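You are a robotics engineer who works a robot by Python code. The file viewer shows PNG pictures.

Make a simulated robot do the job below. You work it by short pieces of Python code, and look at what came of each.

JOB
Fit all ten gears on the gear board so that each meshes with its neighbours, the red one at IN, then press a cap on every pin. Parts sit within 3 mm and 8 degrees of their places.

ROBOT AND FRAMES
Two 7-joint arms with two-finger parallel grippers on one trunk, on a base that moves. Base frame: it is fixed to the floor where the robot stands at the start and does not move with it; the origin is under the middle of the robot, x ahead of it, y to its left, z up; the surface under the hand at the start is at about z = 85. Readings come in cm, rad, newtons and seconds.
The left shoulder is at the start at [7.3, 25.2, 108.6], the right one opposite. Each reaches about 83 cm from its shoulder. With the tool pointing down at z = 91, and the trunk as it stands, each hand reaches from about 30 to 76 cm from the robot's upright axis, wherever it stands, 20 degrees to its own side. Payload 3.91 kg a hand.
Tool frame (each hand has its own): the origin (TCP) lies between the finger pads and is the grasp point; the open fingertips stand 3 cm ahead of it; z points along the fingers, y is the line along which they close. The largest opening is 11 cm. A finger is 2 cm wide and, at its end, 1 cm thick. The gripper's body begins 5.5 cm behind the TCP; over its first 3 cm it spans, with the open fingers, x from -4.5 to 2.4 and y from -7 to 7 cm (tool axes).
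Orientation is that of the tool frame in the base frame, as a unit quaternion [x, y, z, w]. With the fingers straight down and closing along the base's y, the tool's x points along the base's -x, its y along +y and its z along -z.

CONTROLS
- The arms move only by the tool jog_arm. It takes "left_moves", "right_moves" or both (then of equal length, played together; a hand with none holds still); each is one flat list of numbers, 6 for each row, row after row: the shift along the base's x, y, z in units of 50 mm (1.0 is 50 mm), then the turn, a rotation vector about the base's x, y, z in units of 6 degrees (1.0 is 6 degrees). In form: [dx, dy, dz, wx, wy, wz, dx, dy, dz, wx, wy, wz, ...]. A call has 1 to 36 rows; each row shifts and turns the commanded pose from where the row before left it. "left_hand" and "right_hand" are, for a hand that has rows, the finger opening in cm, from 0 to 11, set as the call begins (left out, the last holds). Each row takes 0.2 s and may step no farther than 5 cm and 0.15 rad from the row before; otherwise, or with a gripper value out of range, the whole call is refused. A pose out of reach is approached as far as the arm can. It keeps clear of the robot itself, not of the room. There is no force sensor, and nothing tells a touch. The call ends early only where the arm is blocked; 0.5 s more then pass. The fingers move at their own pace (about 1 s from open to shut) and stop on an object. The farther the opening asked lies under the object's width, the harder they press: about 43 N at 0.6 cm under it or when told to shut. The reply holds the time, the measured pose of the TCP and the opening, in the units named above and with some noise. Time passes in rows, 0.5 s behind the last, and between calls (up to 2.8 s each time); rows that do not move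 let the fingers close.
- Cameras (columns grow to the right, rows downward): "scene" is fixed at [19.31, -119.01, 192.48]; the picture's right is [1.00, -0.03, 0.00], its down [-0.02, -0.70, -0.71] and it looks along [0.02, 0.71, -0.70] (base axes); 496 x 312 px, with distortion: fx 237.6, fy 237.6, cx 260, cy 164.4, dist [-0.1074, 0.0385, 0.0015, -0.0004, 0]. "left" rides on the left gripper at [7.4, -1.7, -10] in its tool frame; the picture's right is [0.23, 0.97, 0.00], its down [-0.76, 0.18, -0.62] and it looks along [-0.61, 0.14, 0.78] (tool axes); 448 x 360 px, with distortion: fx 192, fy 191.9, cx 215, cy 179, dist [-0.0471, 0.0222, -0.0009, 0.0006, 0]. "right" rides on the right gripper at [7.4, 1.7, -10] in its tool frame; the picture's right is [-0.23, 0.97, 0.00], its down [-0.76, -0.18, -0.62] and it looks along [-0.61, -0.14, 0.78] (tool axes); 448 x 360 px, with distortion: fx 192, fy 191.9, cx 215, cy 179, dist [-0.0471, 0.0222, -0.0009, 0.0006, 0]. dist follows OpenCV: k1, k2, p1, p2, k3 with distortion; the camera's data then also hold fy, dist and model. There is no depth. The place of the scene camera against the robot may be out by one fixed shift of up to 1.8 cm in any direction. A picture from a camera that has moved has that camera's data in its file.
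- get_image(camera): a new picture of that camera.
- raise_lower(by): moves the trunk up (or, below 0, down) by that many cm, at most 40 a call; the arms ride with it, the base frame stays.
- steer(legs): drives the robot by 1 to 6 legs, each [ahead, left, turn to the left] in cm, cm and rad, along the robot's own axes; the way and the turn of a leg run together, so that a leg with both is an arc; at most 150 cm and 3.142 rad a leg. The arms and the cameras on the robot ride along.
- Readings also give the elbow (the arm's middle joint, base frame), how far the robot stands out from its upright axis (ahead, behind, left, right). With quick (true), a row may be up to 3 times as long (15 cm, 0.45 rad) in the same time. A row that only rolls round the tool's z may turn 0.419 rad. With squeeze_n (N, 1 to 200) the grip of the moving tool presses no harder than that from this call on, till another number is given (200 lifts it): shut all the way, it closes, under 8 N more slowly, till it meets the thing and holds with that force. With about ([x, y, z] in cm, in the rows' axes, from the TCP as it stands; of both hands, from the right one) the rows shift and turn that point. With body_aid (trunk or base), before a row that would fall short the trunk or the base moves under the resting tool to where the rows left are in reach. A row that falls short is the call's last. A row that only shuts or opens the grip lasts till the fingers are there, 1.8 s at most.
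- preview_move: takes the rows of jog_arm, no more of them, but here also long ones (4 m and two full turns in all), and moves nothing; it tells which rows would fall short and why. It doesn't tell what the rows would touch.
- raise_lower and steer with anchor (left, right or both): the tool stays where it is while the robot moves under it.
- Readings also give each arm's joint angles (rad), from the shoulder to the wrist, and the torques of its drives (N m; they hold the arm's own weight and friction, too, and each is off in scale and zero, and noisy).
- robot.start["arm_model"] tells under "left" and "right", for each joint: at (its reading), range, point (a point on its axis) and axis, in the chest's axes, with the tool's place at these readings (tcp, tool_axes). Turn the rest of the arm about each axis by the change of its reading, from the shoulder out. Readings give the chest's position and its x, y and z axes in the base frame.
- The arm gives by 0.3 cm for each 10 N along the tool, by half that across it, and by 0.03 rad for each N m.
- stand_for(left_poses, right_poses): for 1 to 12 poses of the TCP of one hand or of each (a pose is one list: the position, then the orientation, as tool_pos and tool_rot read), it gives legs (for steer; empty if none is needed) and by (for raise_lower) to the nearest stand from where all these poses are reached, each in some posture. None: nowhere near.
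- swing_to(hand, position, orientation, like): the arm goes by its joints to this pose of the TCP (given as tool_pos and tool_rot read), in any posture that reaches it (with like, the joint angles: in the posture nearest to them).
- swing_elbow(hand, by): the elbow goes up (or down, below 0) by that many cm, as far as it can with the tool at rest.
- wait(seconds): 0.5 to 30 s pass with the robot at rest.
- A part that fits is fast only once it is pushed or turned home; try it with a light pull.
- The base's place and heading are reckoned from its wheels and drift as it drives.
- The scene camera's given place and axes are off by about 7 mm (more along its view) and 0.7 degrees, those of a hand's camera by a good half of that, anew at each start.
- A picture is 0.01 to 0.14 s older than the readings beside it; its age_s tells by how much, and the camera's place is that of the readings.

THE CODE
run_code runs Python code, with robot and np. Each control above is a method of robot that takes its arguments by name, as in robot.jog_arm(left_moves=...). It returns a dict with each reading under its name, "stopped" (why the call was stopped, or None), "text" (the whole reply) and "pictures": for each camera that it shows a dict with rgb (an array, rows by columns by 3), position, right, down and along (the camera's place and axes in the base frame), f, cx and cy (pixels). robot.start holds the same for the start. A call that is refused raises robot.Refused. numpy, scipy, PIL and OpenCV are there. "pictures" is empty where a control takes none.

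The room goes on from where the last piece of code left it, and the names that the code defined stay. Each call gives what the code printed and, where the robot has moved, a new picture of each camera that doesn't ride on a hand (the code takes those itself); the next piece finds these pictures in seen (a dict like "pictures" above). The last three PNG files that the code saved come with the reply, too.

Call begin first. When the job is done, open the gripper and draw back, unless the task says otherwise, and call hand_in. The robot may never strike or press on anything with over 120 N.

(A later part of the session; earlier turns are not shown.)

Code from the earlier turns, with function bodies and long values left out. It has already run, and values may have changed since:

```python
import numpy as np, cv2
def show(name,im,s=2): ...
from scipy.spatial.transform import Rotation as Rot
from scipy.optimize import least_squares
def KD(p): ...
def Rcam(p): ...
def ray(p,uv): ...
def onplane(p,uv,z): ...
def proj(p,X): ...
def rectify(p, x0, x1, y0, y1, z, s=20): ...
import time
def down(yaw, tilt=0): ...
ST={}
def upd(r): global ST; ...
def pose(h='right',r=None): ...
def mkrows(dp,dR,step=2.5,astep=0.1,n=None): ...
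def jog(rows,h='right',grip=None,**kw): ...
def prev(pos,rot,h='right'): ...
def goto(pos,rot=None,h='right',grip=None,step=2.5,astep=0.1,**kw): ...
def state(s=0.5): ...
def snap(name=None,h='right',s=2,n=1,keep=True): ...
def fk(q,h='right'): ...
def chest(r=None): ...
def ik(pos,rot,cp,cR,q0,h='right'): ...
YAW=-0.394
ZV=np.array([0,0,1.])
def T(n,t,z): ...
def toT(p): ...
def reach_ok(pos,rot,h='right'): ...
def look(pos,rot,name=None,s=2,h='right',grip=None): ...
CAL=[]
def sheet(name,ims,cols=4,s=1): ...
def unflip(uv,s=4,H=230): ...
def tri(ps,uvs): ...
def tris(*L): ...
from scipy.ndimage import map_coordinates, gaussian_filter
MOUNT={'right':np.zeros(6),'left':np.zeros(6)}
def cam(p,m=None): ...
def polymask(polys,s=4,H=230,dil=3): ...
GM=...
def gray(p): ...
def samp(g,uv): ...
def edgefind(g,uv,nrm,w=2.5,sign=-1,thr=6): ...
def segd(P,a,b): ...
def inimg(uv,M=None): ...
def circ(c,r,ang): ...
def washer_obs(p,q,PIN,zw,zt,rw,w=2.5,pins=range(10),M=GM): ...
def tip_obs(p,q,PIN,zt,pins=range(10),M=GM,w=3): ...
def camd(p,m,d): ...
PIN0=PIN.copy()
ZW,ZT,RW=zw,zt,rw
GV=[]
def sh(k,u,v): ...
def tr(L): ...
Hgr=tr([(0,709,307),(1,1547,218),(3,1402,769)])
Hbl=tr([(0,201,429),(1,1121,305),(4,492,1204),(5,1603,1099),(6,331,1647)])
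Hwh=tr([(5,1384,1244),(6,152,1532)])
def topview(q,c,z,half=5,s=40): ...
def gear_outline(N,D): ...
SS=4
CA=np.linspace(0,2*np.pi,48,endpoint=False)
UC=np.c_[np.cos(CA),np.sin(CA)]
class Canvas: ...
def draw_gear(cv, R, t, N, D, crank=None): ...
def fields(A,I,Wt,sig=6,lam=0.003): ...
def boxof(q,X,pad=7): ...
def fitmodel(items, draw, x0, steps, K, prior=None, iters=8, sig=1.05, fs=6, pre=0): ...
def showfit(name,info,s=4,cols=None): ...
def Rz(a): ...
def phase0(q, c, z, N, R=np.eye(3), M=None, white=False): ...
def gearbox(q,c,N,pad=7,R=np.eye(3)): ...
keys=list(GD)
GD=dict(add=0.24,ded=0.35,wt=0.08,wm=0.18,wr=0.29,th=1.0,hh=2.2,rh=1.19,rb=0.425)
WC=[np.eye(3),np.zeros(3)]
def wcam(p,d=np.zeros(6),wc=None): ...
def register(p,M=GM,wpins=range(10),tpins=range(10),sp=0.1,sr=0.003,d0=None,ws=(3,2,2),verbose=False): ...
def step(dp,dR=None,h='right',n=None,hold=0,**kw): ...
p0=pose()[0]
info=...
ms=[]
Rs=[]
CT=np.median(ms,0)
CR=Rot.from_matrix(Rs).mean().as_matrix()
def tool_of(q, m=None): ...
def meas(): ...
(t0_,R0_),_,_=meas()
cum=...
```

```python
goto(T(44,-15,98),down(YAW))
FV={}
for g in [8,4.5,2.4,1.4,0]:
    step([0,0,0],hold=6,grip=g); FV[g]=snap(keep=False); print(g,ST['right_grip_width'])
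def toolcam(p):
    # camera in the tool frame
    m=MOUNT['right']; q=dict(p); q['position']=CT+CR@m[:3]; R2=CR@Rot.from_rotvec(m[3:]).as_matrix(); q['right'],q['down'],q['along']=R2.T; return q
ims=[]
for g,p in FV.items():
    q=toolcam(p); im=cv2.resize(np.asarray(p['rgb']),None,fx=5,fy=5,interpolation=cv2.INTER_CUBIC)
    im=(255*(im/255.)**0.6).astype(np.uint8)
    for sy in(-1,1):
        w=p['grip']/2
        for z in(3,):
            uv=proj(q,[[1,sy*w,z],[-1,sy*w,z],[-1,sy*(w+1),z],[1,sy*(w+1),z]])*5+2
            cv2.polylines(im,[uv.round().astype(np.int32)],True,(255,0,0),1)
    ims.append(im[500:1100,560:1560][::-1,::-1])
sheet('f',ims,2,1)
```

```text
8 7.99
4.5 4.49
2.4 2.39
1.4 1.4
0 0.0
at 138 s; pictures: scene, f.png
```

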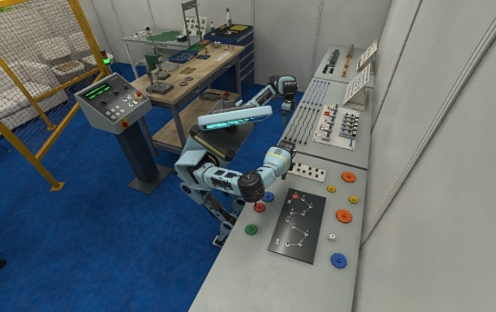

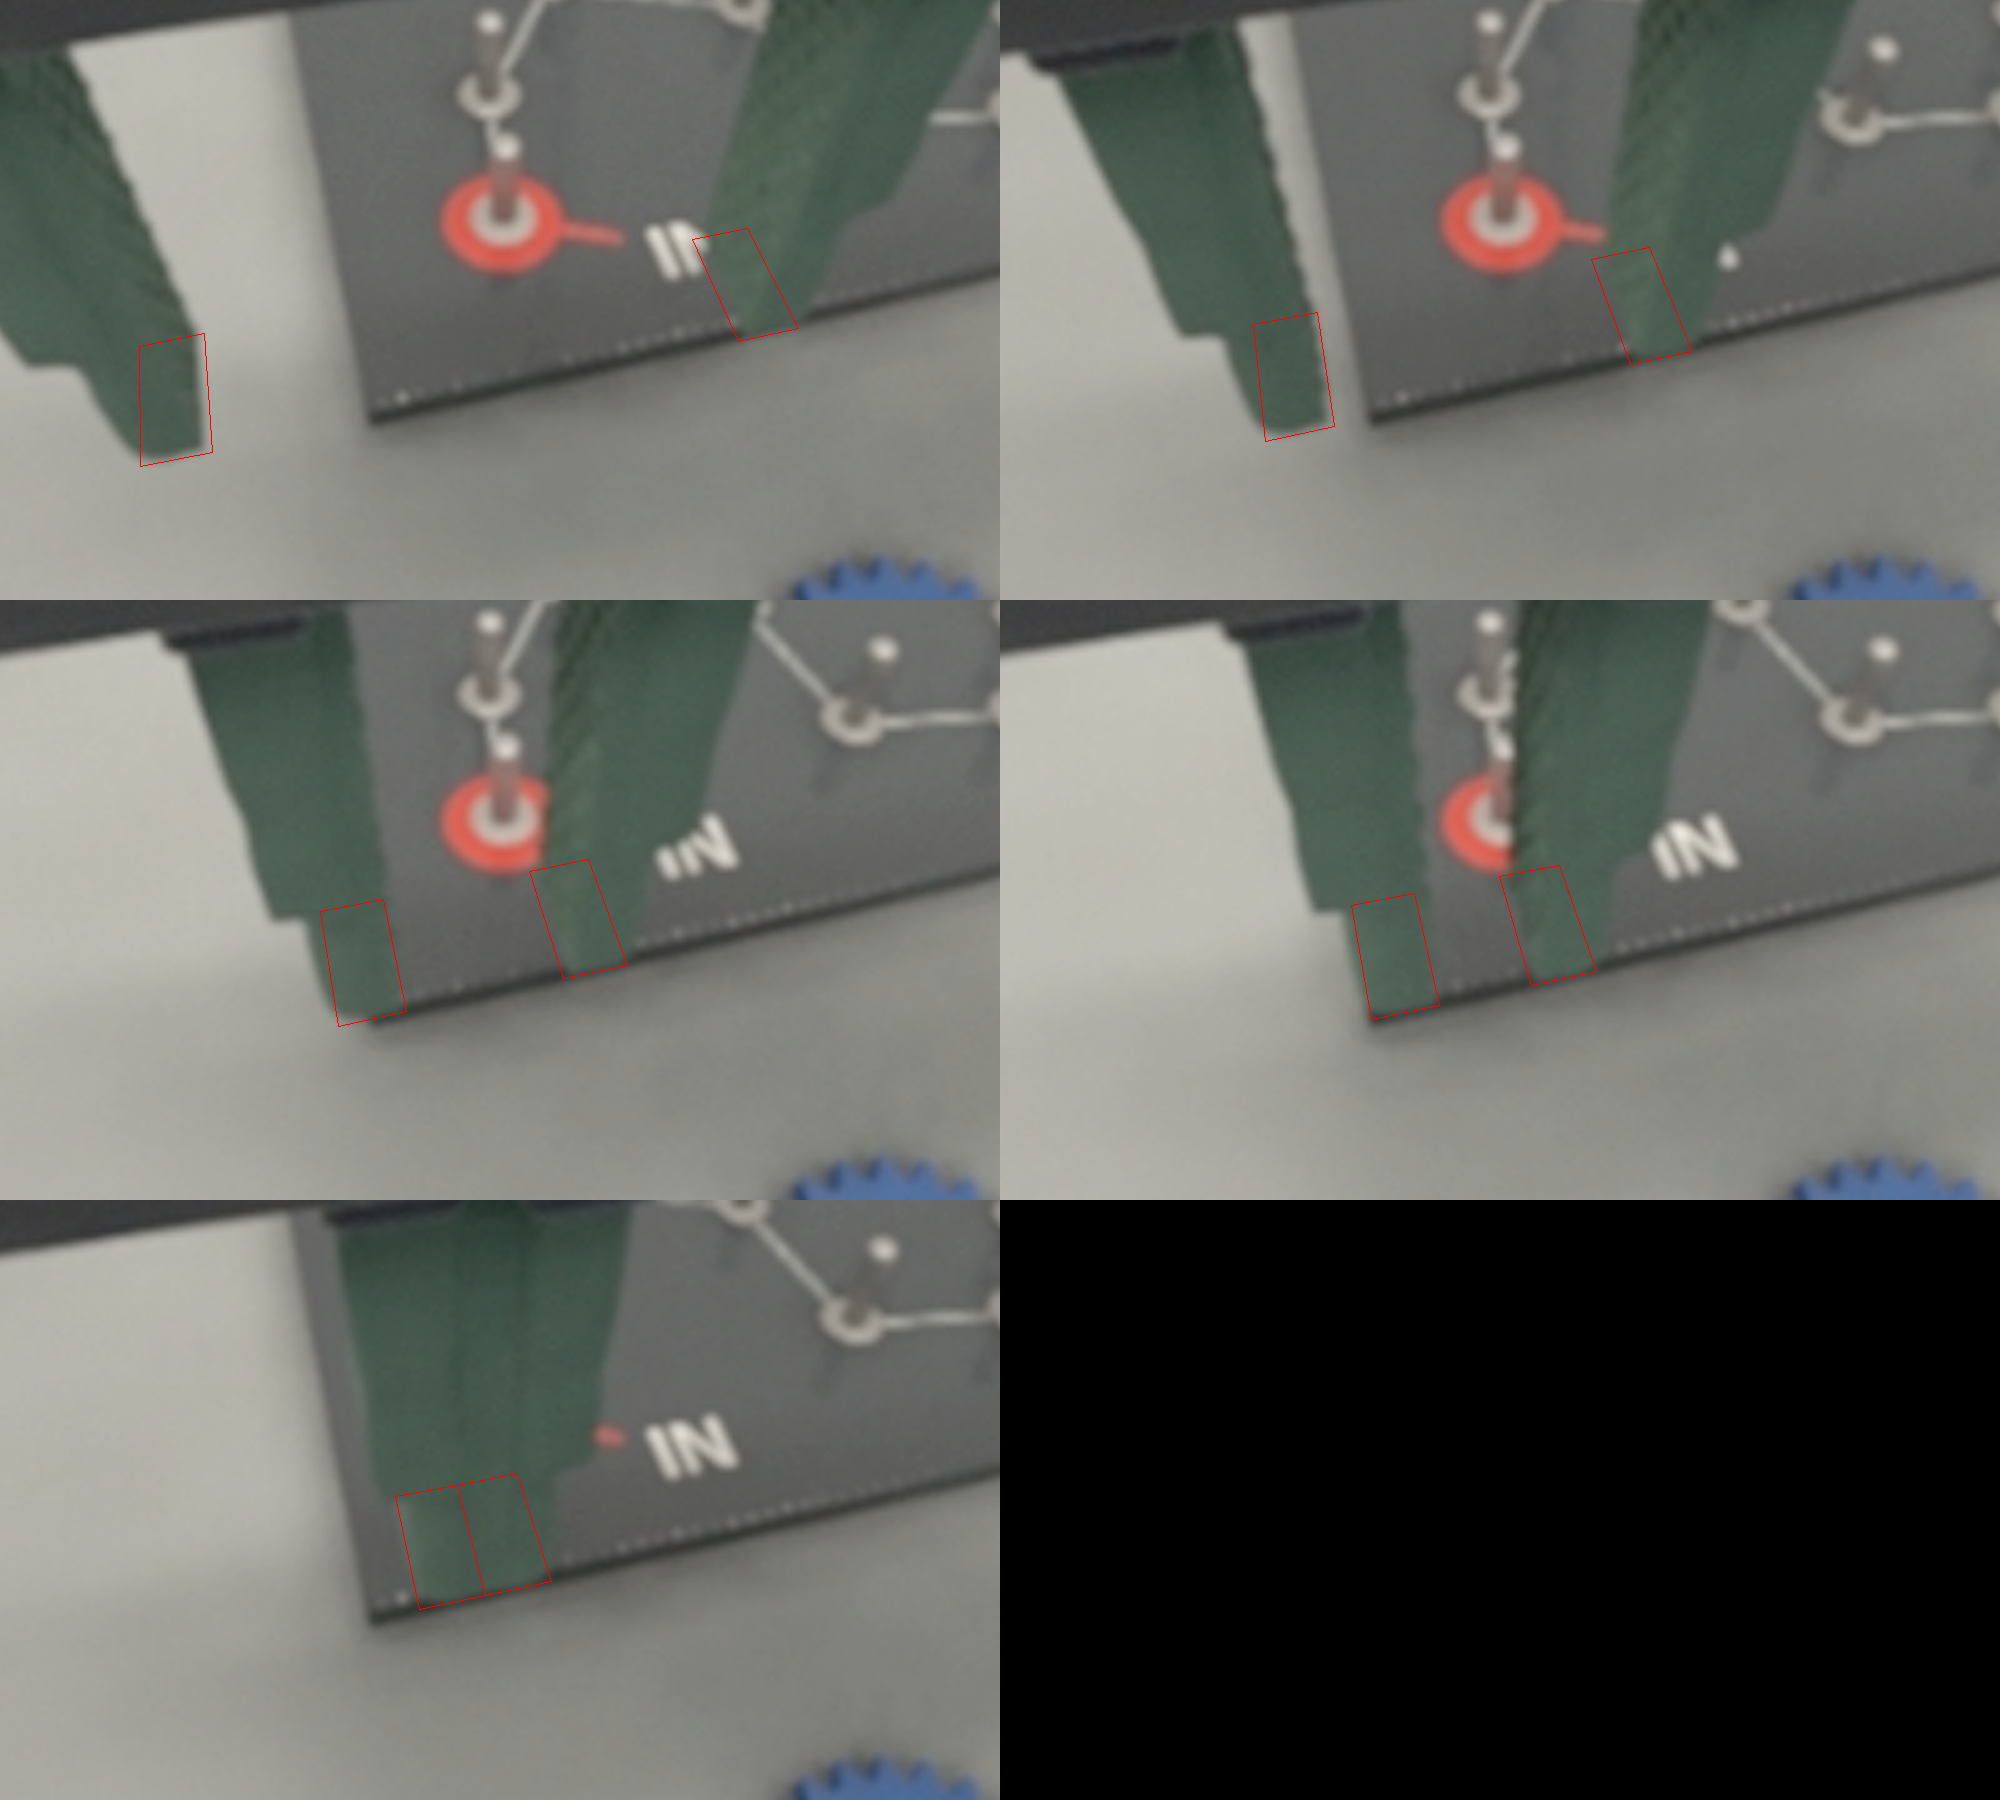

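```python
FL=np.diag([-1.,1,-1])
def ucam(p):
    q=toolcam(p)
    for k in('position','right','down','along'): q[k]=FL@q[k]
    return q
BODY=polymask([[(160,0),(140,75),(230,158),(255,158),(400,125),(485,100),(1130,5),(1792,0)]],dil=3)
def fmask(p,w=None,dil=2,body=True):
    w=(p['grip'] if w is None else w)/2; q=toolcam(p); M=np.zeros((360,448),np.uint8)
    for sy in(-1,1):
        for X in([[sx*0.95,sy*(w+y),z] for sx in(-1,1) for y,z in[(0,2.97),(1.0,2.97),(0,0.8),(1.2,0.8)]],[[sx*1.05,sy*(w+y),z] for sx in(-1,1) for y,z in[(0,1.2),(1.7,1.2),(0,-5.5),(2.1,-5.5)]]):
            cv2.fillPoly(M,[cv2.convexHull((proj(q,X)*16).round().astype(np.int32))],1,shift=4)
    if dil: M=cv2.dilate(M,np.ones((2*dil+1,2*dil+1),np.uint8))
    return M|BODY if body else M
def upose(q):
    t,R=tool_of(q); return t,R.as_matrix()@FL
def fit_lying(p,H,N,crank=None,ph=None,q=None,M=None,name=None,zfree=False,coarse=True):
    q=q or wcam(p); M=fmask(p) if M is None else M; H=np.array(H,float)
    cr=crank is not None
    def dr(cv,x,j): draw_gear(cv,Rz(x[3]),x[:3],N,GD,x[4]-x[3] if cr else None)
    x=np.r_[H,0 if ph is None else ph,crank if cr else 0]
    if coarse:
        x,info=fitmodel([(q,gearbox(q,x[:3],N,14),M)],dr,x,[.1,.1,0,0,.05*cr],6+cr,iters=10,pre=2.5,fs=12)
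    if ph is None: x[3]=phase0(q,x[:3],-1.2,N,M=M)[0]
    x,info=fitmodel([(q,gearbox(q,x[:3],N),M)],dr,x,[.03,.03,.06*zfree,.01,.02*cr],6+cr,iters=10)
    if name: showfit(name,info,4)
    return x,info
def wrap(a,per): return (a+per/2)%per-per/2
Hred=T(36.05,-31.67,87.2); crk=np.arctan2(*(T(34.0,-31.98,0)-T(36.04,-31.67,0))[1::-1])
print('crank dir rel. table',np.degrees(wrap(crk-YAW,2*np.pi)))
gy=YAW-0.15
for z in(96,89.2): print(prev(np.r_[Hred[:2],z],down(gy)))
p=look(np.r_[Hred[:2],96],down(gy),'v',grip=4.5)
x,info=fit_lying(p,Hred,20,crk,name='fit'); print(toT(x[:3]),np.degrees(x[3:]),info['cost'],info['it']); print(ST['text'])
```

```text
crank dir rel. table -171.35939358617617
every row is in reach
every row is in reach
goto err [-0.27 -0.09 -0.2 ] [ 0.  0. -0.]
[ 36.01 -31.46  87.2 ] [  8.66 169.94] [9.71] 9
time: 140.7
left_tool_pos: [39.29, 3.22, 112.99]
left_tool_rot: [0.193, 0.981, -0.001, -0.001]
left_grip_width: 11.01
left_joint angles: [2.78, 1.133, -1.532, 2.114, 2.187, -1.953, 1.112]
left_joint torques: [9.4, -6.26, 4.17, -4.58, 0.01, 0.22, 0.3]
left_elbow: [35.02, 30.93, 118.98]
right_tool_pos: [21.44, -42.98, 96.17]
right_tool_rot: [0.267, 0.964, 0.0, 0.001]
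right_grip_width: 4.53
right_joint angles: [2.512, 0.894, -1.763, 2.356, 1.834, -1.485, 1.578]
right_joint torques: [13.07, -2.58, 5.68, -0.72, -0.1, 0.08, -0.09]
right_elbow: [3.33, -67.7, 117.02]
trunk travel left (down, up): [-35.0, 16.4]
robot x, y, heading: [-4.45, -11.08, -0.394]
stands out: [40.8, 30.7, 60.8, 56.1]
chest position: [0.67, -13.39, 109.47]
chest axes: [[0.7933, -0.3282, -0.5129], [0.3823, 0.9241, -0.0001], [0.4739, -0.196, 0.8585]]
at 141 s; pictures: scene, v.png, fit.png
```

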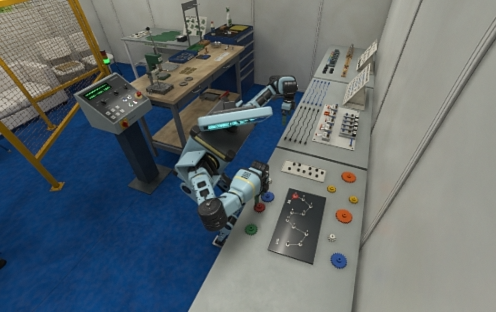

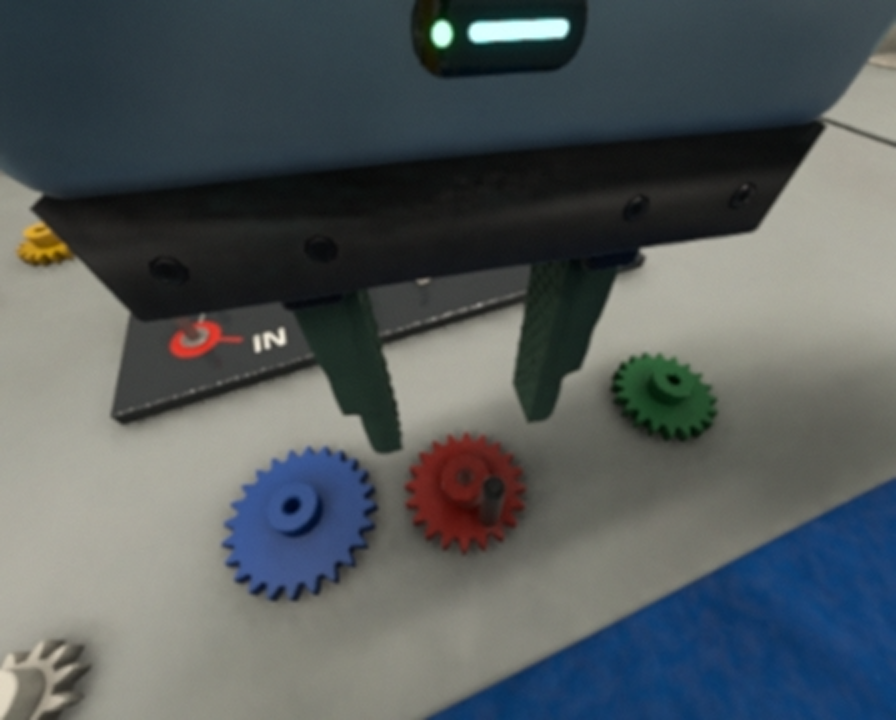

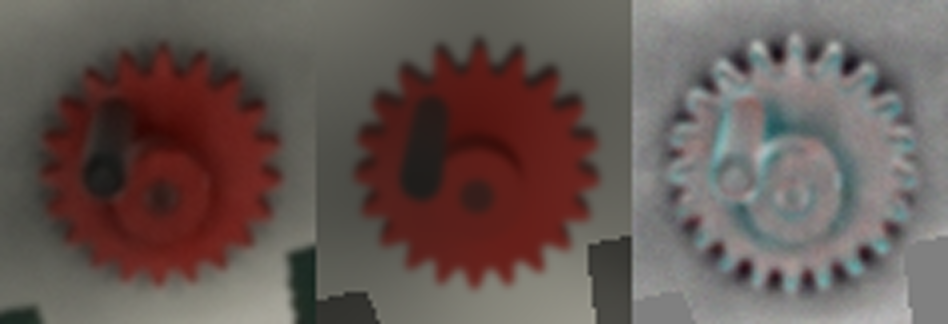

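```python
def level_corr(yaw):
    # turn that brings the read orientation to straight down with this yaw
    return down(yaw)*pose()[1].inv()
def approach(G,N,zs=(4.0,2.4,1.95),crank=None,name='fit'):
    # G: x,y,z,phase,(crank) in the board frame
    for zz in zs:
        p=snap(keep=False); q=wcam(p)
        G,info=fit_lying(p,G[:3],N,G[4] if crank else None,ph=G[3],q=q,coarse=False)
        t,U=upose(q); zt_=(t[2]+pose()[0][2])/2
        d=np.r_[G[:2]-t[:2],G[2]+zz-zt_]
        print('rel',(U.T@(G[:3]-t)).round(2),'z',round(zt_,2),'cost',info['cost'].round(1),'move',toT(d).round(2))
        step(WC[0].T@d,hold=1)
    p=snap('v',keep=False); q=wcam(p)
    G,info=fit_lying(p,G[:3],N,G[4] if crank else None,ph=G[3],q=q,coarse=False,name=name)
    t,U=upose(q); print('rel',(U.T@(G[:3]-t)).round(2),'z',round(t[2],2),pose()[0][2],'cost',info['cost'].round(1),'tilt',U[2,:2].round(4))
    return G,p
G,p=approach(x,20,crank=True)
x2,info=fit_lying(p,G[:3],20,G[4],ph=G[3],coarse=False,zfree=True); t,U=upose(wcam(p)); print('z free',U.T@(x2[:3]-t))
print(ST['right_joint torques'])
```

```text
rel [-0.18 -0.17 -8.9 ] z 96.13 cost [9.4] move [-0.19 -0.13 -4.93]
rel [-0.    0.12 -3.65] z 90.91 cost [8.8] move [ 0.02  0.12 -1.31]
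rel [ 0.11 -0.06 -2.46] z 89.65 cost [9.3] move [ 0.11 -0.08 -0.5 ]
rel [ 0.02 -0.03 -2.1 ] z 89.3 89.31 cost [8.3] tilt [ 0. -0.]
z free [-0.11 -0.01 -1.86]
[13.34, -1.02, 5.69, 0.76, -0.21, 0.16, -0.1]
at 143 s; pictures: scene, v.png, fit.png
```

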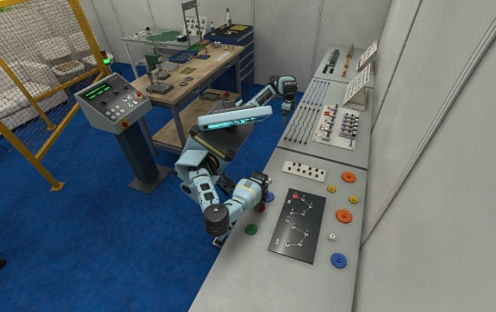

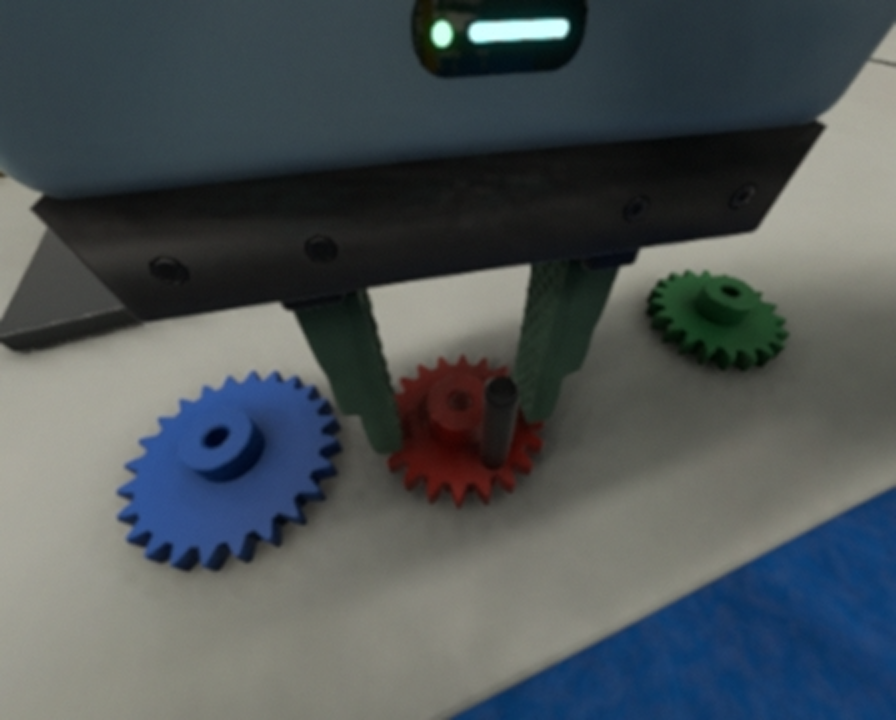

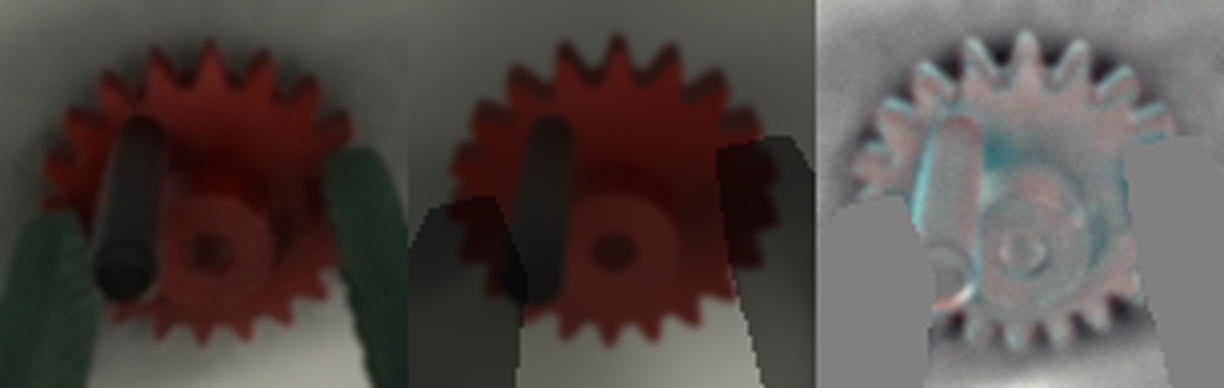

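```python
def held_R(x): return Rot.from_rotvec([x[3],x[4],0]).as_matrix()@Rz(x[5])
def fit_held(p,N,x0,crank=False,name=None,zs=0.15,ts=0.02,M=None):
    q=ucam(p); M=fmask(p) if M is None else M
    def dr(cv,x,j): draw_gear(cv,held_R(x),x[:3],N,GD,x[6]-x[5] if crank else None)
    x0=np.array(x0,float)
    x,info=fitmodel([(q,gearbox(q,x0[:3],N),M)],dr,x0,[.03,.03,.06,.015,.015,.01,.02*crank],6+crank,iters=12,
        prior=(np.r_[x0[:3],0,0,x0[5:]],[1,1,zs,ts,ts,1,1]))
    if name: showfit(name,info,4)
    return x,info
def grab(G,N,p,crank=False,lift=6):
    t,U=upose(wcam(p)); r=U.T@(G[:3]-t); yw=np.arctan2(U[1,0],U[0,0])
    step([0,0,0],hold=5,grip=0); print('grip',ST['right_grip_width'])
    step([0,0,1.5]); step([0,0,lift-1.5],n=3,hold=1); print('grip',ST['right_grip_width'])
    p=snap('v',keep=False)
    x0=np.r_[r[0],0,r[2],0,0,G[3]-yw,G[4]-yw]
    x,info=fit_held(p,N,x0,crank,'fit'); print('held',x0.round(3).tolist(),'\n ->',x.round(3).tolist(),info['cost'],info['sd'].round(3).tolist())
    return x
HG=grab(G,20,p,True)
```

```text
grip 2.25
grip 2.25
held [0.02, 0.0, -2.099, 0.0, 0.0, 0.692, 3.504] 
 -> [0.169, -0.091, -2.271, 0.022, 0.01, 0.696, 3.479] [9.44] [0.008, 0.007, 0.014, 0.004, 0.003, 0.001, 0.011]
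at 146 s; pictures: scene, v.png, fit.png
```

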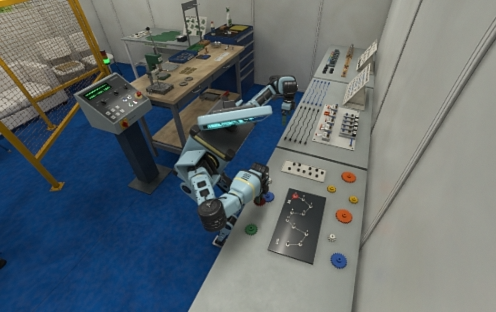

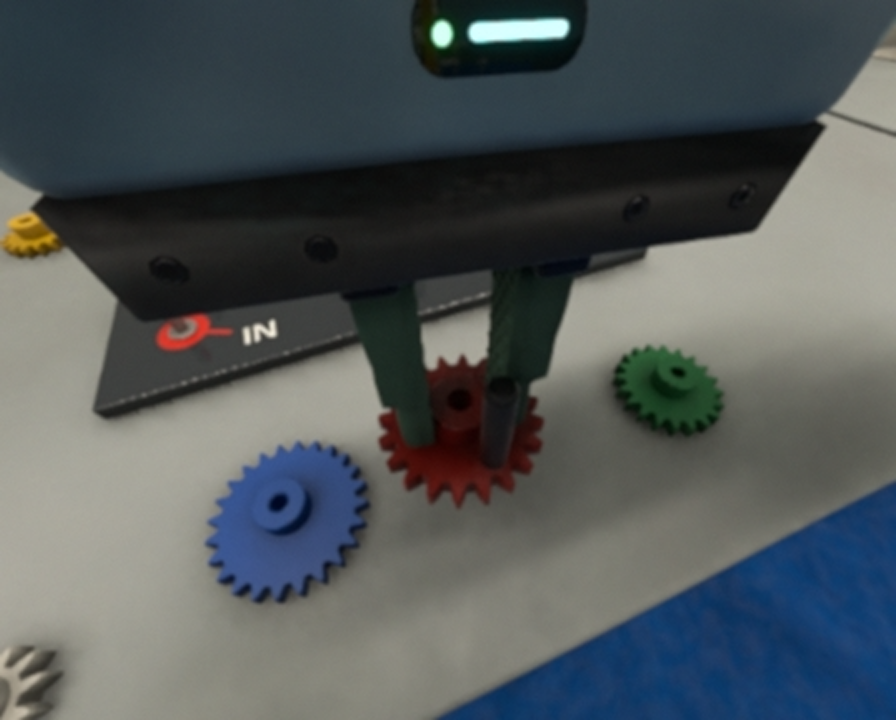

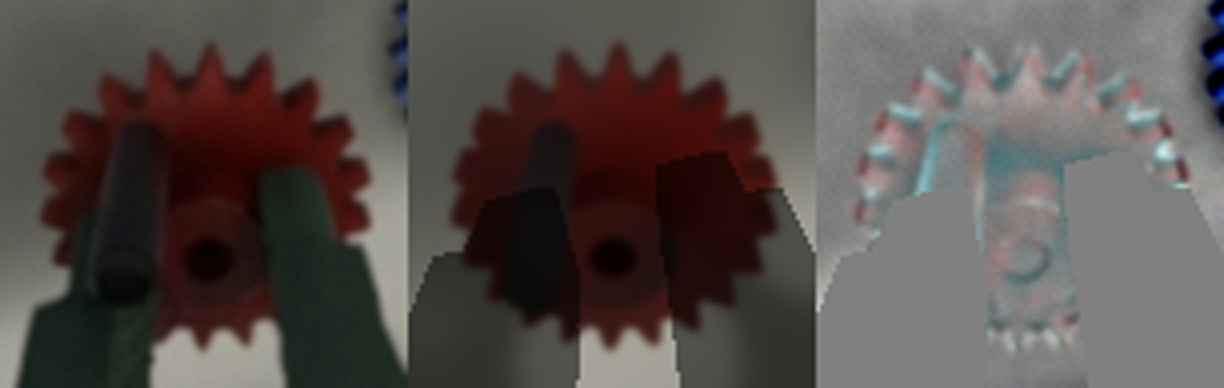

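```python
REG=[]
for p in CAL+GV:
    d,info=register(p)
    if info['nw']>=3 and info['med']<0.2: REG.append((p,wcam(p,d),info))
print(len(REG))
def gam(q,g):
    q=dict(q); q['rgb']=(200*(np.asarray(q['rgb'])/200.)**g).astype(np.float32); return q
def vis(q,H,N,M):
    uv=proj(q,np.c_[UC*0.15*N,np.full(48,-1.2)]+H)
    return inimg(uv,M).mean() if (H-q['position'])@q['along']>5 else 0
for nm,H,N,ph in[('blue',Hbl,24,np.radians(-6.2)),('green',Hgr,20,np.radians(-1.7))]:
    qs=[q for p,q,i in REG if vis(q,H,N,GM)>0.8 and np.linalg.norm(q['position']-H)<30]
    for g in(1.0,2.2):
        items=[(gam(q,g),gearbox(q,H,N),GM) for q in qs]
        def dr(cv,x,j):
            D=dict(zip(keys,x[4:])); D['hh']=x[2]-x[11]; D['th']=x[10-1]-x[11]
            draw_gear(cv,Rz(x[3]),x[:3],N,D)
        x0=np.r_[H[:2],87.2,ph,[GD[k] for k in keys]]; x0[9]=86.0; x0[10]=85.0
        def dr(cv,x,j):
            D=dict(zip(keys,x[4:])); D['hh']=x[2]-x[10]; D['th']=x[9]-x[10]
            draw_gear(cv,Rz(x[3]),x[:3],N,D)
        x,info=fitmodel(items,dr,x0,[.03,.03,.06,.01]+[.025]*5+[.06,.08,.025,.025],6,iters=12)
        print(nm,len(qs),g,toT(x[:3]),dict(zip(keys,x[4:].round(3).tolist())),info['cost'].mean().round(2))
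```

```text
24
blue 4 1.0 [ 37.84 -23.2   87.11] {'add': 0.226, 'ded': 0.358, 'wt': 0.111, 'wm': 0.144, 'wr': 0.349, 'th': 85.929, 'hh': 84.863, 'rh': 1.182, 'rb': 0.424} 9.8
blue 4 2.2 [ 37.84 -23.2   87.14] {'add': 0.263, 'ded': 0.373, 'wt': 0.112, 'wm': 0.103, 'wr': 0.34, 'th': 85.959, 'hh': 84.54, 'rh': 1.198, 'rb': 0.461} 10.78
green 3 1.0 [ 37.11 -45.66  87.14] {'add': 0.219, 'ded': 0.34, 'wt': 0.124, 'wm': 0.159, 'wr': 0.311, 'th': 85.95, 'hh': 84.872, 'rh': 1.214, 'rb': 0.414} 8.83
green 3 2.2 [ 37.11 -45.67  87.17] {'add': 0.247, 'ded': 0.379, 'wt': 0.191, 'wm': 0.112, 'wr': 0.376, 'th': 85.968, 'hh': 84.567, 'rh': 1.22, 'rb': 0.46} 6.27
at 146 s; pictures: none, as the robot has not moved
```

```python
ZH=87.15
NT=[20,12,28,16,24,12,20,28,16,24]
PLACED={}   # pin -> dict(ph=, crank=)
ZS=ZW+2.2   # hub top when seated
def model_mask(q,fn,dil=3):
    cv=Canvas(q,np.array([0,0,448,360])); fn(cv)
    M=(cv2.resize((cv.L>0).astype(np.float32),(448,360),interpolation=cv2.INTER_AREA)>0).astype(np.uint8)
    return cv2.dilate(M,np.ones((2*dil+1,2*dil+1),np.uint8)) if dil else M
def draw_blob(cv,R,t,N,crank=None):
    cv.prism(R,t,UC*(0.15*N+0.3),-2.2,-1.2,1,1,True); cv.prism(R,t,UC*1.2,-1.2,0,1,1,True)
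    if crank is not None: cv.prism(R,t,UC*0.55+2.05*np.array([np.cos(crank),np.sin(crank)]),-1.2,3.6,1,1,True)
def held_mask(p,N,x,crank=False,dil=3):
    return model_mask(ucam(p),lambda cv:draw_blob(cv,held_R(x),x[:3],N,x[6]-x[5] if crank else None),dil)
def infront(q,X,m=6): 
    c=(np.asarray(X)-q['position'])@Rcam(q); return c[2]>m and np.hypot(c[0],c[1])/c[2]<1.9
def placed_mask(q,dil=2,skip=()):
    def fn(cv):
        for i,g in PLACED.items():
            if i not in skip and infront(q,np.r_[PIN0[i],ZS]): draw_blob(cv,np.eye(3),np.r_[PIN0[i],ZS],NT[i],g.get('crank'))
    return model_mask(q,fn,dil)
def gpose(t,U,x):
    R=U@held_R(x); top=t+U@x[:3]; return top-2.2*R[:,2],R
p=snap(keep=False)
for g in(1.0,1.5,2.2):
    xx,info=fit_held(gam(p,g),20,HG*[1,1,1,0,0,1,1],True,ts=0.003,zs=1); print(g,xx.round(3).tolist(),info['cost'])
p_,R_=pose(); goto(np.r_[p_[:2],97]); gy=YAW-0.15
goto(np.r_[PIN0[0],95.6],down(gy)); state(0.5)
p=snap('v',keep=False)
for g in(1.0,1.5,2.2):
    xx,info=fit_held(gam(p,g),20,HG*[1,1,1,0,0,1,1],True,ts=0.003,zs=1,name='fit'); print(g,xx.round(3).tolist(),info['cost'])
M=fmask(p)|held_mask(p,20,HG,True)
d,info=register(p,M,verbose=True); t,U=upose(wcam(p,d)); print(toT(t),U[2])
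```

```text
1.0 [0.163, -0.059, -2.291, 0.004, 0.002, 0.693, 3.491] [9.19]
1.5 [0.124, -0.046, -2.222, 0.002, 0.002, 0.693, 3.491] [6.33]
2.2 [0.089, -0.034, -2.146, 0.0, 0.001, 0.693, 3.481] [3.96]
goto err [ 0.01 -0.37 -0.21] [-0. -0. -0.]
1.0 [-0.045, 0.008, -1.972, -0.001, 0.002, 0.694, 3.495] [11.59]
1.5 [-0.116, 0.027, -1.837, -0.001, 0.001, 0.695, 3.502] [8.55]
2.2 [-0.123, 0.01, -1.821, -0.0, 0.0, 0.689, 3.489] [5.44]
reg [0.91 0.04 0.17] [ 2.1  1.2 -1.9] {'nw': np.int64(5), 'ne': np.int64(61), 'nt': np.int64(4), 'med': np.float64(0.086), 'sd': array([0.03, 0.02, 0.03, 0.  , 0.  , 0.  ])}
[ 52.28 -17.61  95.64] [-0. -0.  1.]
at 150 s; pictures: scene, v.png, fit.png
```

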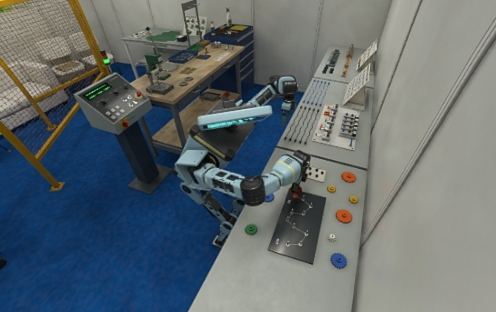

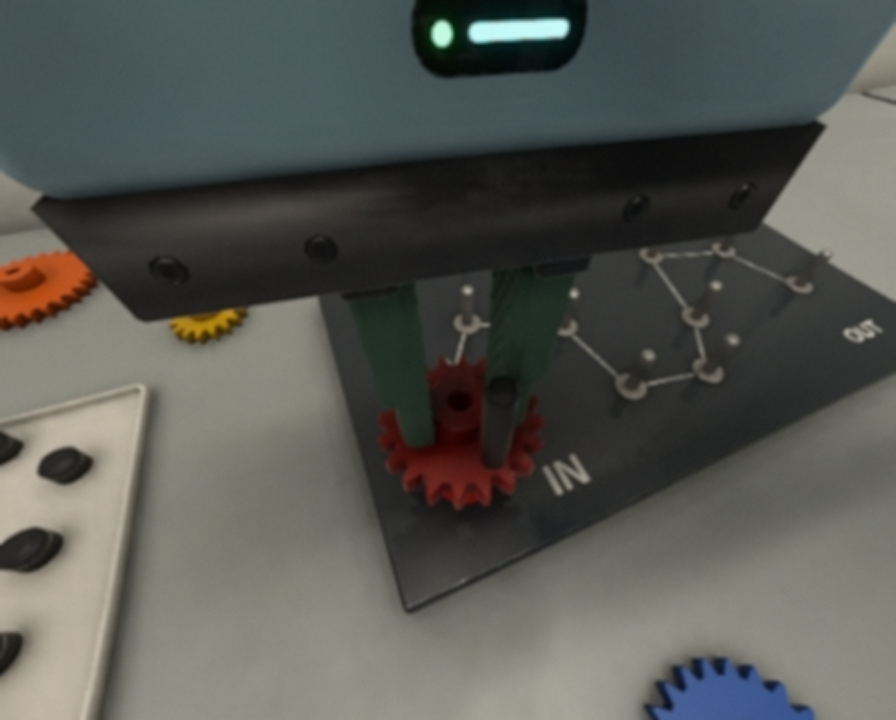

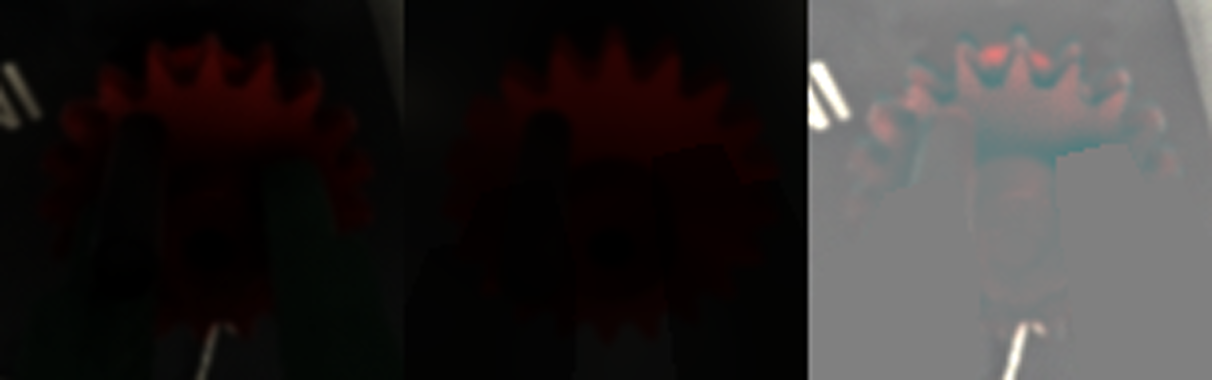

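```python
bc_=np.array([T(47.68,-13.33,0),T(48.56,-53.02,0)]); by=np.arctan2(*(bc_[0]-bc_[1])[1::-1])-np.pi/2
BP=np.r_[(bc_.mean(0)+10.8*np.array([np.cos(by),np.sin(by),0]))[:2],by,10.8,19.85,86.15,0.0,0.0]  # cx,cy,yaw,hx,hy,ztop,off_bottom,blur
def board_pts(BP,side,s,top):
    R=Rz(BP[2])[:2,:2]; nrm=np.array([[1,0],[0,1],[-1,0],[0,-1]])[side]; tg=np.c_[-nrm[:,1],nrm[:,0]]
    h=np.where(side%2==0,BP[3],BP[4])+np.where(top,0,BP[6])
    return np.c_[(nrm*h[:,None]+tg*s[:,None])@R.T+BP[:2],np.where(top,BP[5],84.95)]
def board_obs(p,q,BP,M,w=2.5):
    O=[]; c=Rz(BP[2])[:2,:2].T@(q['position'][:2]-BP[:2]); g=gray(p)
    for sd in range(4):
        L=BP[4] if sd%2==0 else BP[3]; h=BP[3] if sd%2==0 else BP[4]
        dist=c@np.array([[1,0],[0,1],[-1,0],[0,-1]])[sd]-h
        if -1.5<dist<1.5: continue
        s=np.arange(-L+0.6,L-0.5,0.8); side=np.full(len(s),sd); top=np.full(len(s),dist<0)
        X=board_pts(BP,side,s,top); cc=(X-q['position'])@Rcam(q)
        ok=(cc[:,2]>5)&(np.hypot(cc[:,0],cc[:,1])<1.7*cc[:,2])&(np.linalg.norm(cc,axis=1)<36)
        if not ok.any(): continue
        s,side,top,X=s[ok],side[ok],top[ok],X[ok]
        uv=proj(q,X); tg=proj(q,board_pts(BP,side,s+.05,top))-uv; nr=np.c_[tg[:,1],-tg[:,0]]; nr/=np.linalg.norm(nr,axis=1,keepdims=True)
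        B2=BP.copy(); B2[3:5]+=.1; nr*=np.sign(((proj(q,board_pts(B2,side,s,top))-uv)*nr).sum(1))[:,None]
        e,o2,st=edgefind(g,uv,nr,w,sign=1,thr=8); o2&=inimg(uv,M)
        for k in np.where(o2)[0]: O.append((sd,s[k],top[k],*e[k],*nr[k]))
    return np.array(O).reshape(-1,7)
def board_res(q,BP,O):
    X=board_pts(BP,O[:,0].astype(int),O[:,1],O[:,2]>0)
    return ((proj(q,X)-O[:,3:5])*O[:,5:7]).sum(1)+BP[7]*(O[:,2]>0)
for w in(5,3,2):
    BO=[board_obs(p_,q_,BP,GM,w) for p_,q_,i_ in REG]
    f=lambda x:np.concatenate([board_res(q_,x,O) for (p_,q_,i_),O in zip(REG,BO)])
    BP=least_squares(f,BP,loss='soft_l1',f_scale=0.3,x_scale='jac').x
    A=np.concatenate(BO); r=f(BP)
    print(BP.round(3).tolist(),len(r),[(sd,tp,int(((A[:,0]==sd)&(A[:,2]==tp)).sum()),np.median(r[(A[:,0]==sd)&(A[:,2]==tp)]).round(2),np.median(abs(r[(A[:,0]==sd)&(A[:,2]==tp)])).round(2)) for sd in range(4) for tp in(0,1) if ((A[:,0]==sd)&(A[:,2]==tp)).any()])
```

```text
[41.731, -53.013, -0.37, 10.882, 19.993, 86.184, -0.215, -0.134] 1451 [(0, 1, 391, np.float64(-0.0), np.float64(0.09)), (1, 1, 221, np.float64(0.04), np.float64(0.14)), (2, 0, 342, np.float64(0.15), np.float64(0.39)), (2, 1, 325, np.float64(0.03), np.float64(0.22)), (3, 1, 172, np.float64(-0.07), np.float64(0.14))]
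[41.731, -53.014, -0.37, 10.881, 19.993, 86.187, -0.214, -0.142] 1454 [(0, 1, 389, np.float64(-0.0), np.float64(0.09)), (1, 1, 221, np.float64(0.05), np.float64(0.13)), (2, 0, 343, np.float64(0.13), np.float64(0.42)), (2, 1, 338, np.float64(0.03), np.float64(0.2)), (3, 1, 163, np.float64(-0.05), np.float64(0.14))]
[41.731, -53.014, -0.37, 10.881, 19.993, 86.187, -0.214, -0.142] 1455 [(0, 1, 390, np.float64(-0.0), np.float64(0.09)), (1, 1, 221, np.float64(0.04), np.float64(0.13)), (2, 0, 343, np.float64(0.14), np.float64(0.42)), (2, 1, 338, np.float64(0.03), np.float64(0.2)), (3, 1, 163, np.float64(-0.06), np.float64(0.14))]
at 150 s; pictures: none, as the robot has not moved
```

```python
def register(p,M=GM,wpins=None,tpins=None,sp=0.1,sr=0.003,d0=None,ws=(3,2,2),verbose=False,MW=None):
    d=np.zeros(6) if d0 is None else d0.copy()
    if wpins is None: wpins=[i for i in range(10) if i not in PLACED]
    if tpins is None: tpins=[i for i in range(10) if i not in PLACED]
    for w in ws:
        q=wcam(p,d); M2=M|placed_mask(q) if PLACED else M
        Wo=washer_obs(p,q,PIN0,ZW,ZT,RW,w,wpins,M2); To=tip_obs(p,q,PIN0,ZT,tpins,M2,w); Bo=board_obs(p,q,BP,M2,w)
        i=Wo[:,0].astype(int); X=np.c_[PIN0[i,0]+RW*np.cos(Wo[:,1]),PIN0[i,1]+RW*np.sin(Wo[:,1]),ZW+0*i]
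        j=To[:,0].astype(int); Y=np.c_[PIN0[j],ZT+0*j]; bw=np.where(Bo[:,2]>0,0.6,0.15)
        def res(d):
            q=wcam(p,d)
            return np.r_[((proj(q,X)-Wo[:,2:4])*Wo[:,4:6]).sum(1)+0.42,0.7*(proj(q,Y)-To[:,1:]).ravel(),bw*board_res(q,BP,Bo),d[:3]/sp*0.25,d[3:]/sr*0.25]
        s=least_squares(res,d,loss='soft_l1',f_scale=0.3,x_scale='jac'); d=s.x
    r=res(d)[:-6]
    info=dict(nw=len(set(i)),ne=len(i),nt=len(j),nb=len(Bo),med=round(float(np.median(np.abs(r))),2) if len(r) else -1,sd=(2.5*np.sqrt(np.diag(np.linalg.inv(s.jac.T@s.jac)))[:3]).round(2))
    if verbose: print('reg',toT(d[:3]*10).round(2),(d[3:]*1000).round(1),info)
    return d,info
class H: pass     # what is held
def measure(pin,name=None,say=True):
    p=snap(name,keep=False); p['wc']=[WC[0].copy(),WC[1].copy()]
    d,info=register(p,fmask(p)|H.mask); q=wcam(p,d); t,U=upose(q); B,R=gpose(t,U,H.x)
    m=dict(p=p,q=q,t=t,U=U,B=B,R=R,e=PIN0[pin]-B[:2],h=B[2]-ZW,ph=np.arctan2(R[1,0],R[0,0]),info=info,d=d)
    if say: print('err mm',(toT(np.r_[m['e'],0])[:2]*10).round(2),'above seat %.2f'%m['h'],'tilt',(toT(R[:,2])[:2]*1000).round(0),'ph %.1f'%np.degrees(m['ph']),'| n',info['nw'],info['nt'],info['nb'],info['med'],info['sd'])
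    return m
def wstep(d,rv=None,**kw):
    return step(WC[0].T@np.array(d,float),None if rv is None else Rot.from_rotvec(WC[0].T@np.array(rv,float)),**kw)
def tiltfix(m): return np.cross(m['R'][:,2],ZV)
def align(pin,h,ph=None,tol=0.04,n=8):
    for k in range(n):
        m=measure(pin); dz=h-m['h']; tf=tiltfix(m)
        dph=0 if ph is None else wrap(ph-m['ph'],2*np.pi/NT[pin])
        if np.linalg.norm(m['e'])<tol and abs(dz)<0.2 and abs(dph)*0.15*NT[pin]<0.03 and np.linalg.norm(tf)<0.008: break
        g=1.0 if np.linalg.norm(m['e'])>0.25 else 0.7
        wstep(np.r_[g*m['e'],dz if abs(dz)>0.12 else 0],(tf if np.linalg.norm(tf)>0.005 else 0*tf)+dph*ZV,hold=1)
    else: m=measure(pin)
    return m
H.N=20; H.x=np.array([0.065,-0.03,-2.13,0,0,0.693,3.49]); H.mask=held_mask(p,20,H.x,True)
PH=ZT+0.08-ZW   # pin top above the seat
m_=align(0,PH+0.5)
```

```text
err mm [ 1.27 -2.55] above seat 4.79 tilt [3. 1.] ph 8.5 | n 5 4 60 0.11 [0.27 0.15 0.22]
err mm [ 0.16 -0.46] above seat 3.36 tilt [4. 0.] ph 8.5 | n 5 3 63 0.1 [0.24 0.12 0.2 ]
err mm [-0.31  0.49] above seat 3.42 tilt [ 4. -0.] ph 8.6 | n 5 3 63 0.1 [0.23 0.13 0.2 ]
err mm [0.49 0.84] above seat 3.32 tilt [3. 0.] ph 8.6 | n 5 2 63 0.09 [0.22 0.12 0.2 ]
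err mm [ 0.8  -0.03] above seat 3.28 tilt [3. 1.] ph 8.5 | n 5 2 63 0.09 [0.23 0.12 0.2 ]
err mm [-0.06 -0.44] above seat 3.38 tilt [ 4. -0.] ph 8.6 | n 5 3 63 0.1 [0.23 0.12 0.2 ]
err mm [-0.63  0.5 ] above seat 3.38 tilt [ 3. -0.] ph 8.5 | n 5 3 63 0.09 [0.23 0.12 0.2 ]
err mm [-0.44  0.58] above seat 3.45 tilt [3. 0.] ph 8.6 | n 5 3 63 0.09 [0.23 0.12 0.2 ]
err mm [-0.53  0.64] above seat 3.45 tilt [3. 0.] ph 8.6 | n 5 3 63 0.1 [0.23 0.12 0.2 ]
at 154 s; pictures: scene
```

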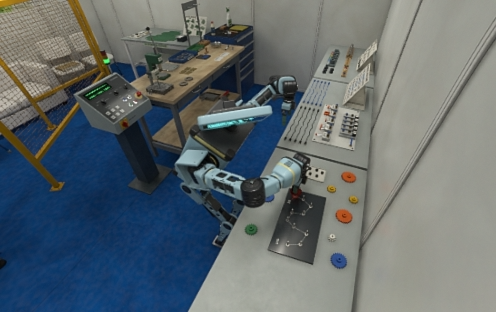

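```python
def wstep(d,rv=None,settle=0.5,**kw):
    kw.setdefault('hold',0)
    r=step(WC[0].T@np.array(d,float),None if rv is None else Rot.from_rotvec(WC[0].T@np.array(rv,float)),**kw)
    if settle and not r['stopped']: state(settle)
    return r
def descend(pin,m,hs,lagmax=0.42,gain=0.6,hcmd=None,ph=None,free_above=None):
    hcmd=m['h'] if hcmd is None else hcmd
    for h in hs:
        e=m['e']*gain if (m['h']>PH-0.1 and np.linalg.norm(m['e'])>0.03) else np.zeros(2)
        dph=0 if ph is None else wrap(ph-m['ph'],2*np.pi/NT[pin])
        r=wstep(np.r_[e,h-hcmd],dph*ZV); hcmd=h
        print('cmd %.2f'%h,end=' '); m=measure(pin); m['hcmd']=hcmd
        if r['stopped'] or m['h']-hcmd>lagmax: print('LAG %.2f'%(m['h']-hcmd),ST['right_joint torques']); m['lag']=True; return m
    m['lag']=False
    return m
state(0.5); m_=measure(0); print(ST['right_joint torques'])
m_=descend(0,m_,[3.15,2.9,2.65,2.4,2.1,1.7]); print(ST['right_joint torques'])
show('v',m_['p']['rgb'][40:230,110:330][::-1,::-1],5)
```

```text
err mm [-0.48  0.64] above seat 3.46 tilt [ 4. -0.] ph 8.6 | n 5 3 63 0.09 [0.23 0.12 0.2 ]
[20.71, 0.83, 7.16, -0.49, -0.09, 0.09, -0.08]
cmd 3.15 err mm [ 0.51 -0.76] above seat 3.17 tilt [4. 0.] ph 8.6 | n 5 3 62 0.09 [0.23 0.12 0.2 ]
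cmd 2.90 err mm [ 0.29 -0.25] above seat 2.89 tilt [3. 1.] ph 8.6 | n 5 3 61 0.1 [0.23 0.13 0.2 ]
cmd 2.65 err mm [-0.07 -0.29] above seat 2.70 tilt [1. 1.] ph 8.6 | n 5 3 61 0.09 [0.22 0.13 0.2 ]
cmd 2.40 err mm [-0.66 -0.03] above seat 2.49 tilt [-3.  2.] ph 8.5 | n 5 3 61 0.11 [0.21 0.14 0.21]
cmd 2.10 err mm [-0.54 -0.01] above seat 2.10 tilt [-1.  0.] ph 8.6 | n 4 3 59 0.09 [0.22 0.16 0.24]
cmd 1.70 err mm [-0.65 -0.06] above seat 1.77 tilt [-1.  2.] ph 8.5 | n 4 3 58 0.09 [0.22 0.14 0.22]
[19.41, -0.34, 7.02, 0.89, 0.8, 0.04, -0.1]
at 161 s; pictures: scene, v.png
```

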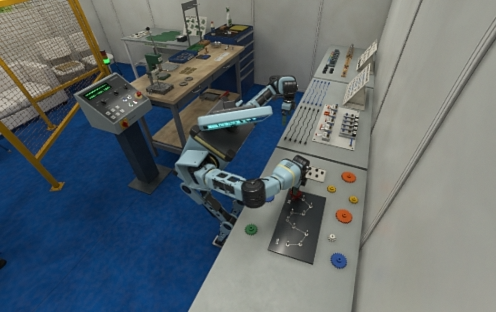

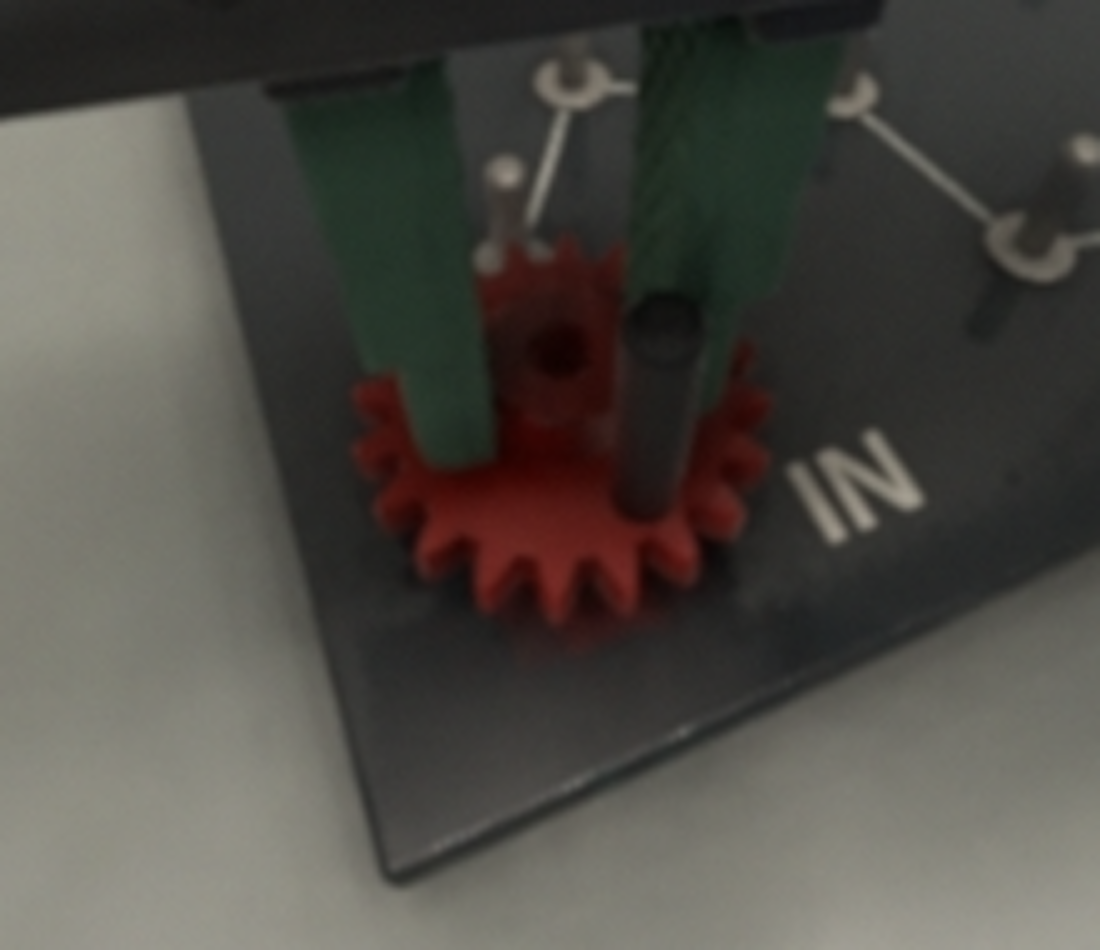

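```python
m_=descend(0,m_,[1.1,0.6,0.25,0.0,-0.2,-0.35],hcmd=m_['hcmd'],lagmax=0.3); print(ST['right_joint torques'])
xx,info=fit_held(m_['p'],20,H.x,True,ts=0.003,zs=0.05); print(xx.round(3).tolist())
show('v',m_['p']['rgb'][40:230,110:330][::-1,::-1],5)
```

```text
cmd 1.10 err mm [-0.57  0.12] above seat 1.28 tilt [-1. -1.] ph 8.6 | n 4 3 56 0.08 [0.21 0.14 0.23]
cmd 0.60 err mm [-0.63 -0.04] above seat 0.76 tilt [-1.  1.] ph 8.5 | n 4 3 54 0.09 [0.21 0.14 0.22]
cmd 0.25 err mm [-0.62 -0.14] above seat 0.37 tilt [-2.  1.] ph 8.5 | n 4 3 52 0.09 [0.21 0.12 0.21]
cmd 0.00 err mm [-0.5   0.08] above seat 0.04 tilt [-2. -0.] ph 8.6 | n 4 3 49 0.09 [0.21 0.13 0.22]
cmd -0.20 err mm [-0.61 -0.04] above seat -0.12 tilt [-3.  2.] ph 8.5 | n 4 3 50 0.1 [0.2  0.13 0.23]
cmd -0.35 err mm [-0.62 -0.03] above seat -0.14 tilt [-2.  1.] ph 8.5 | n 4 3 44 0.11 [0.2  0.13 0.24]
[17.74, -0.95, 6.18, 1.15, 0.82, 0.12, -0.08]
[-0.041, -0.008, -1.968, 0.0, 0.001, 0.691, 3.511]
at 167 s; pictures: scene, v.png
```

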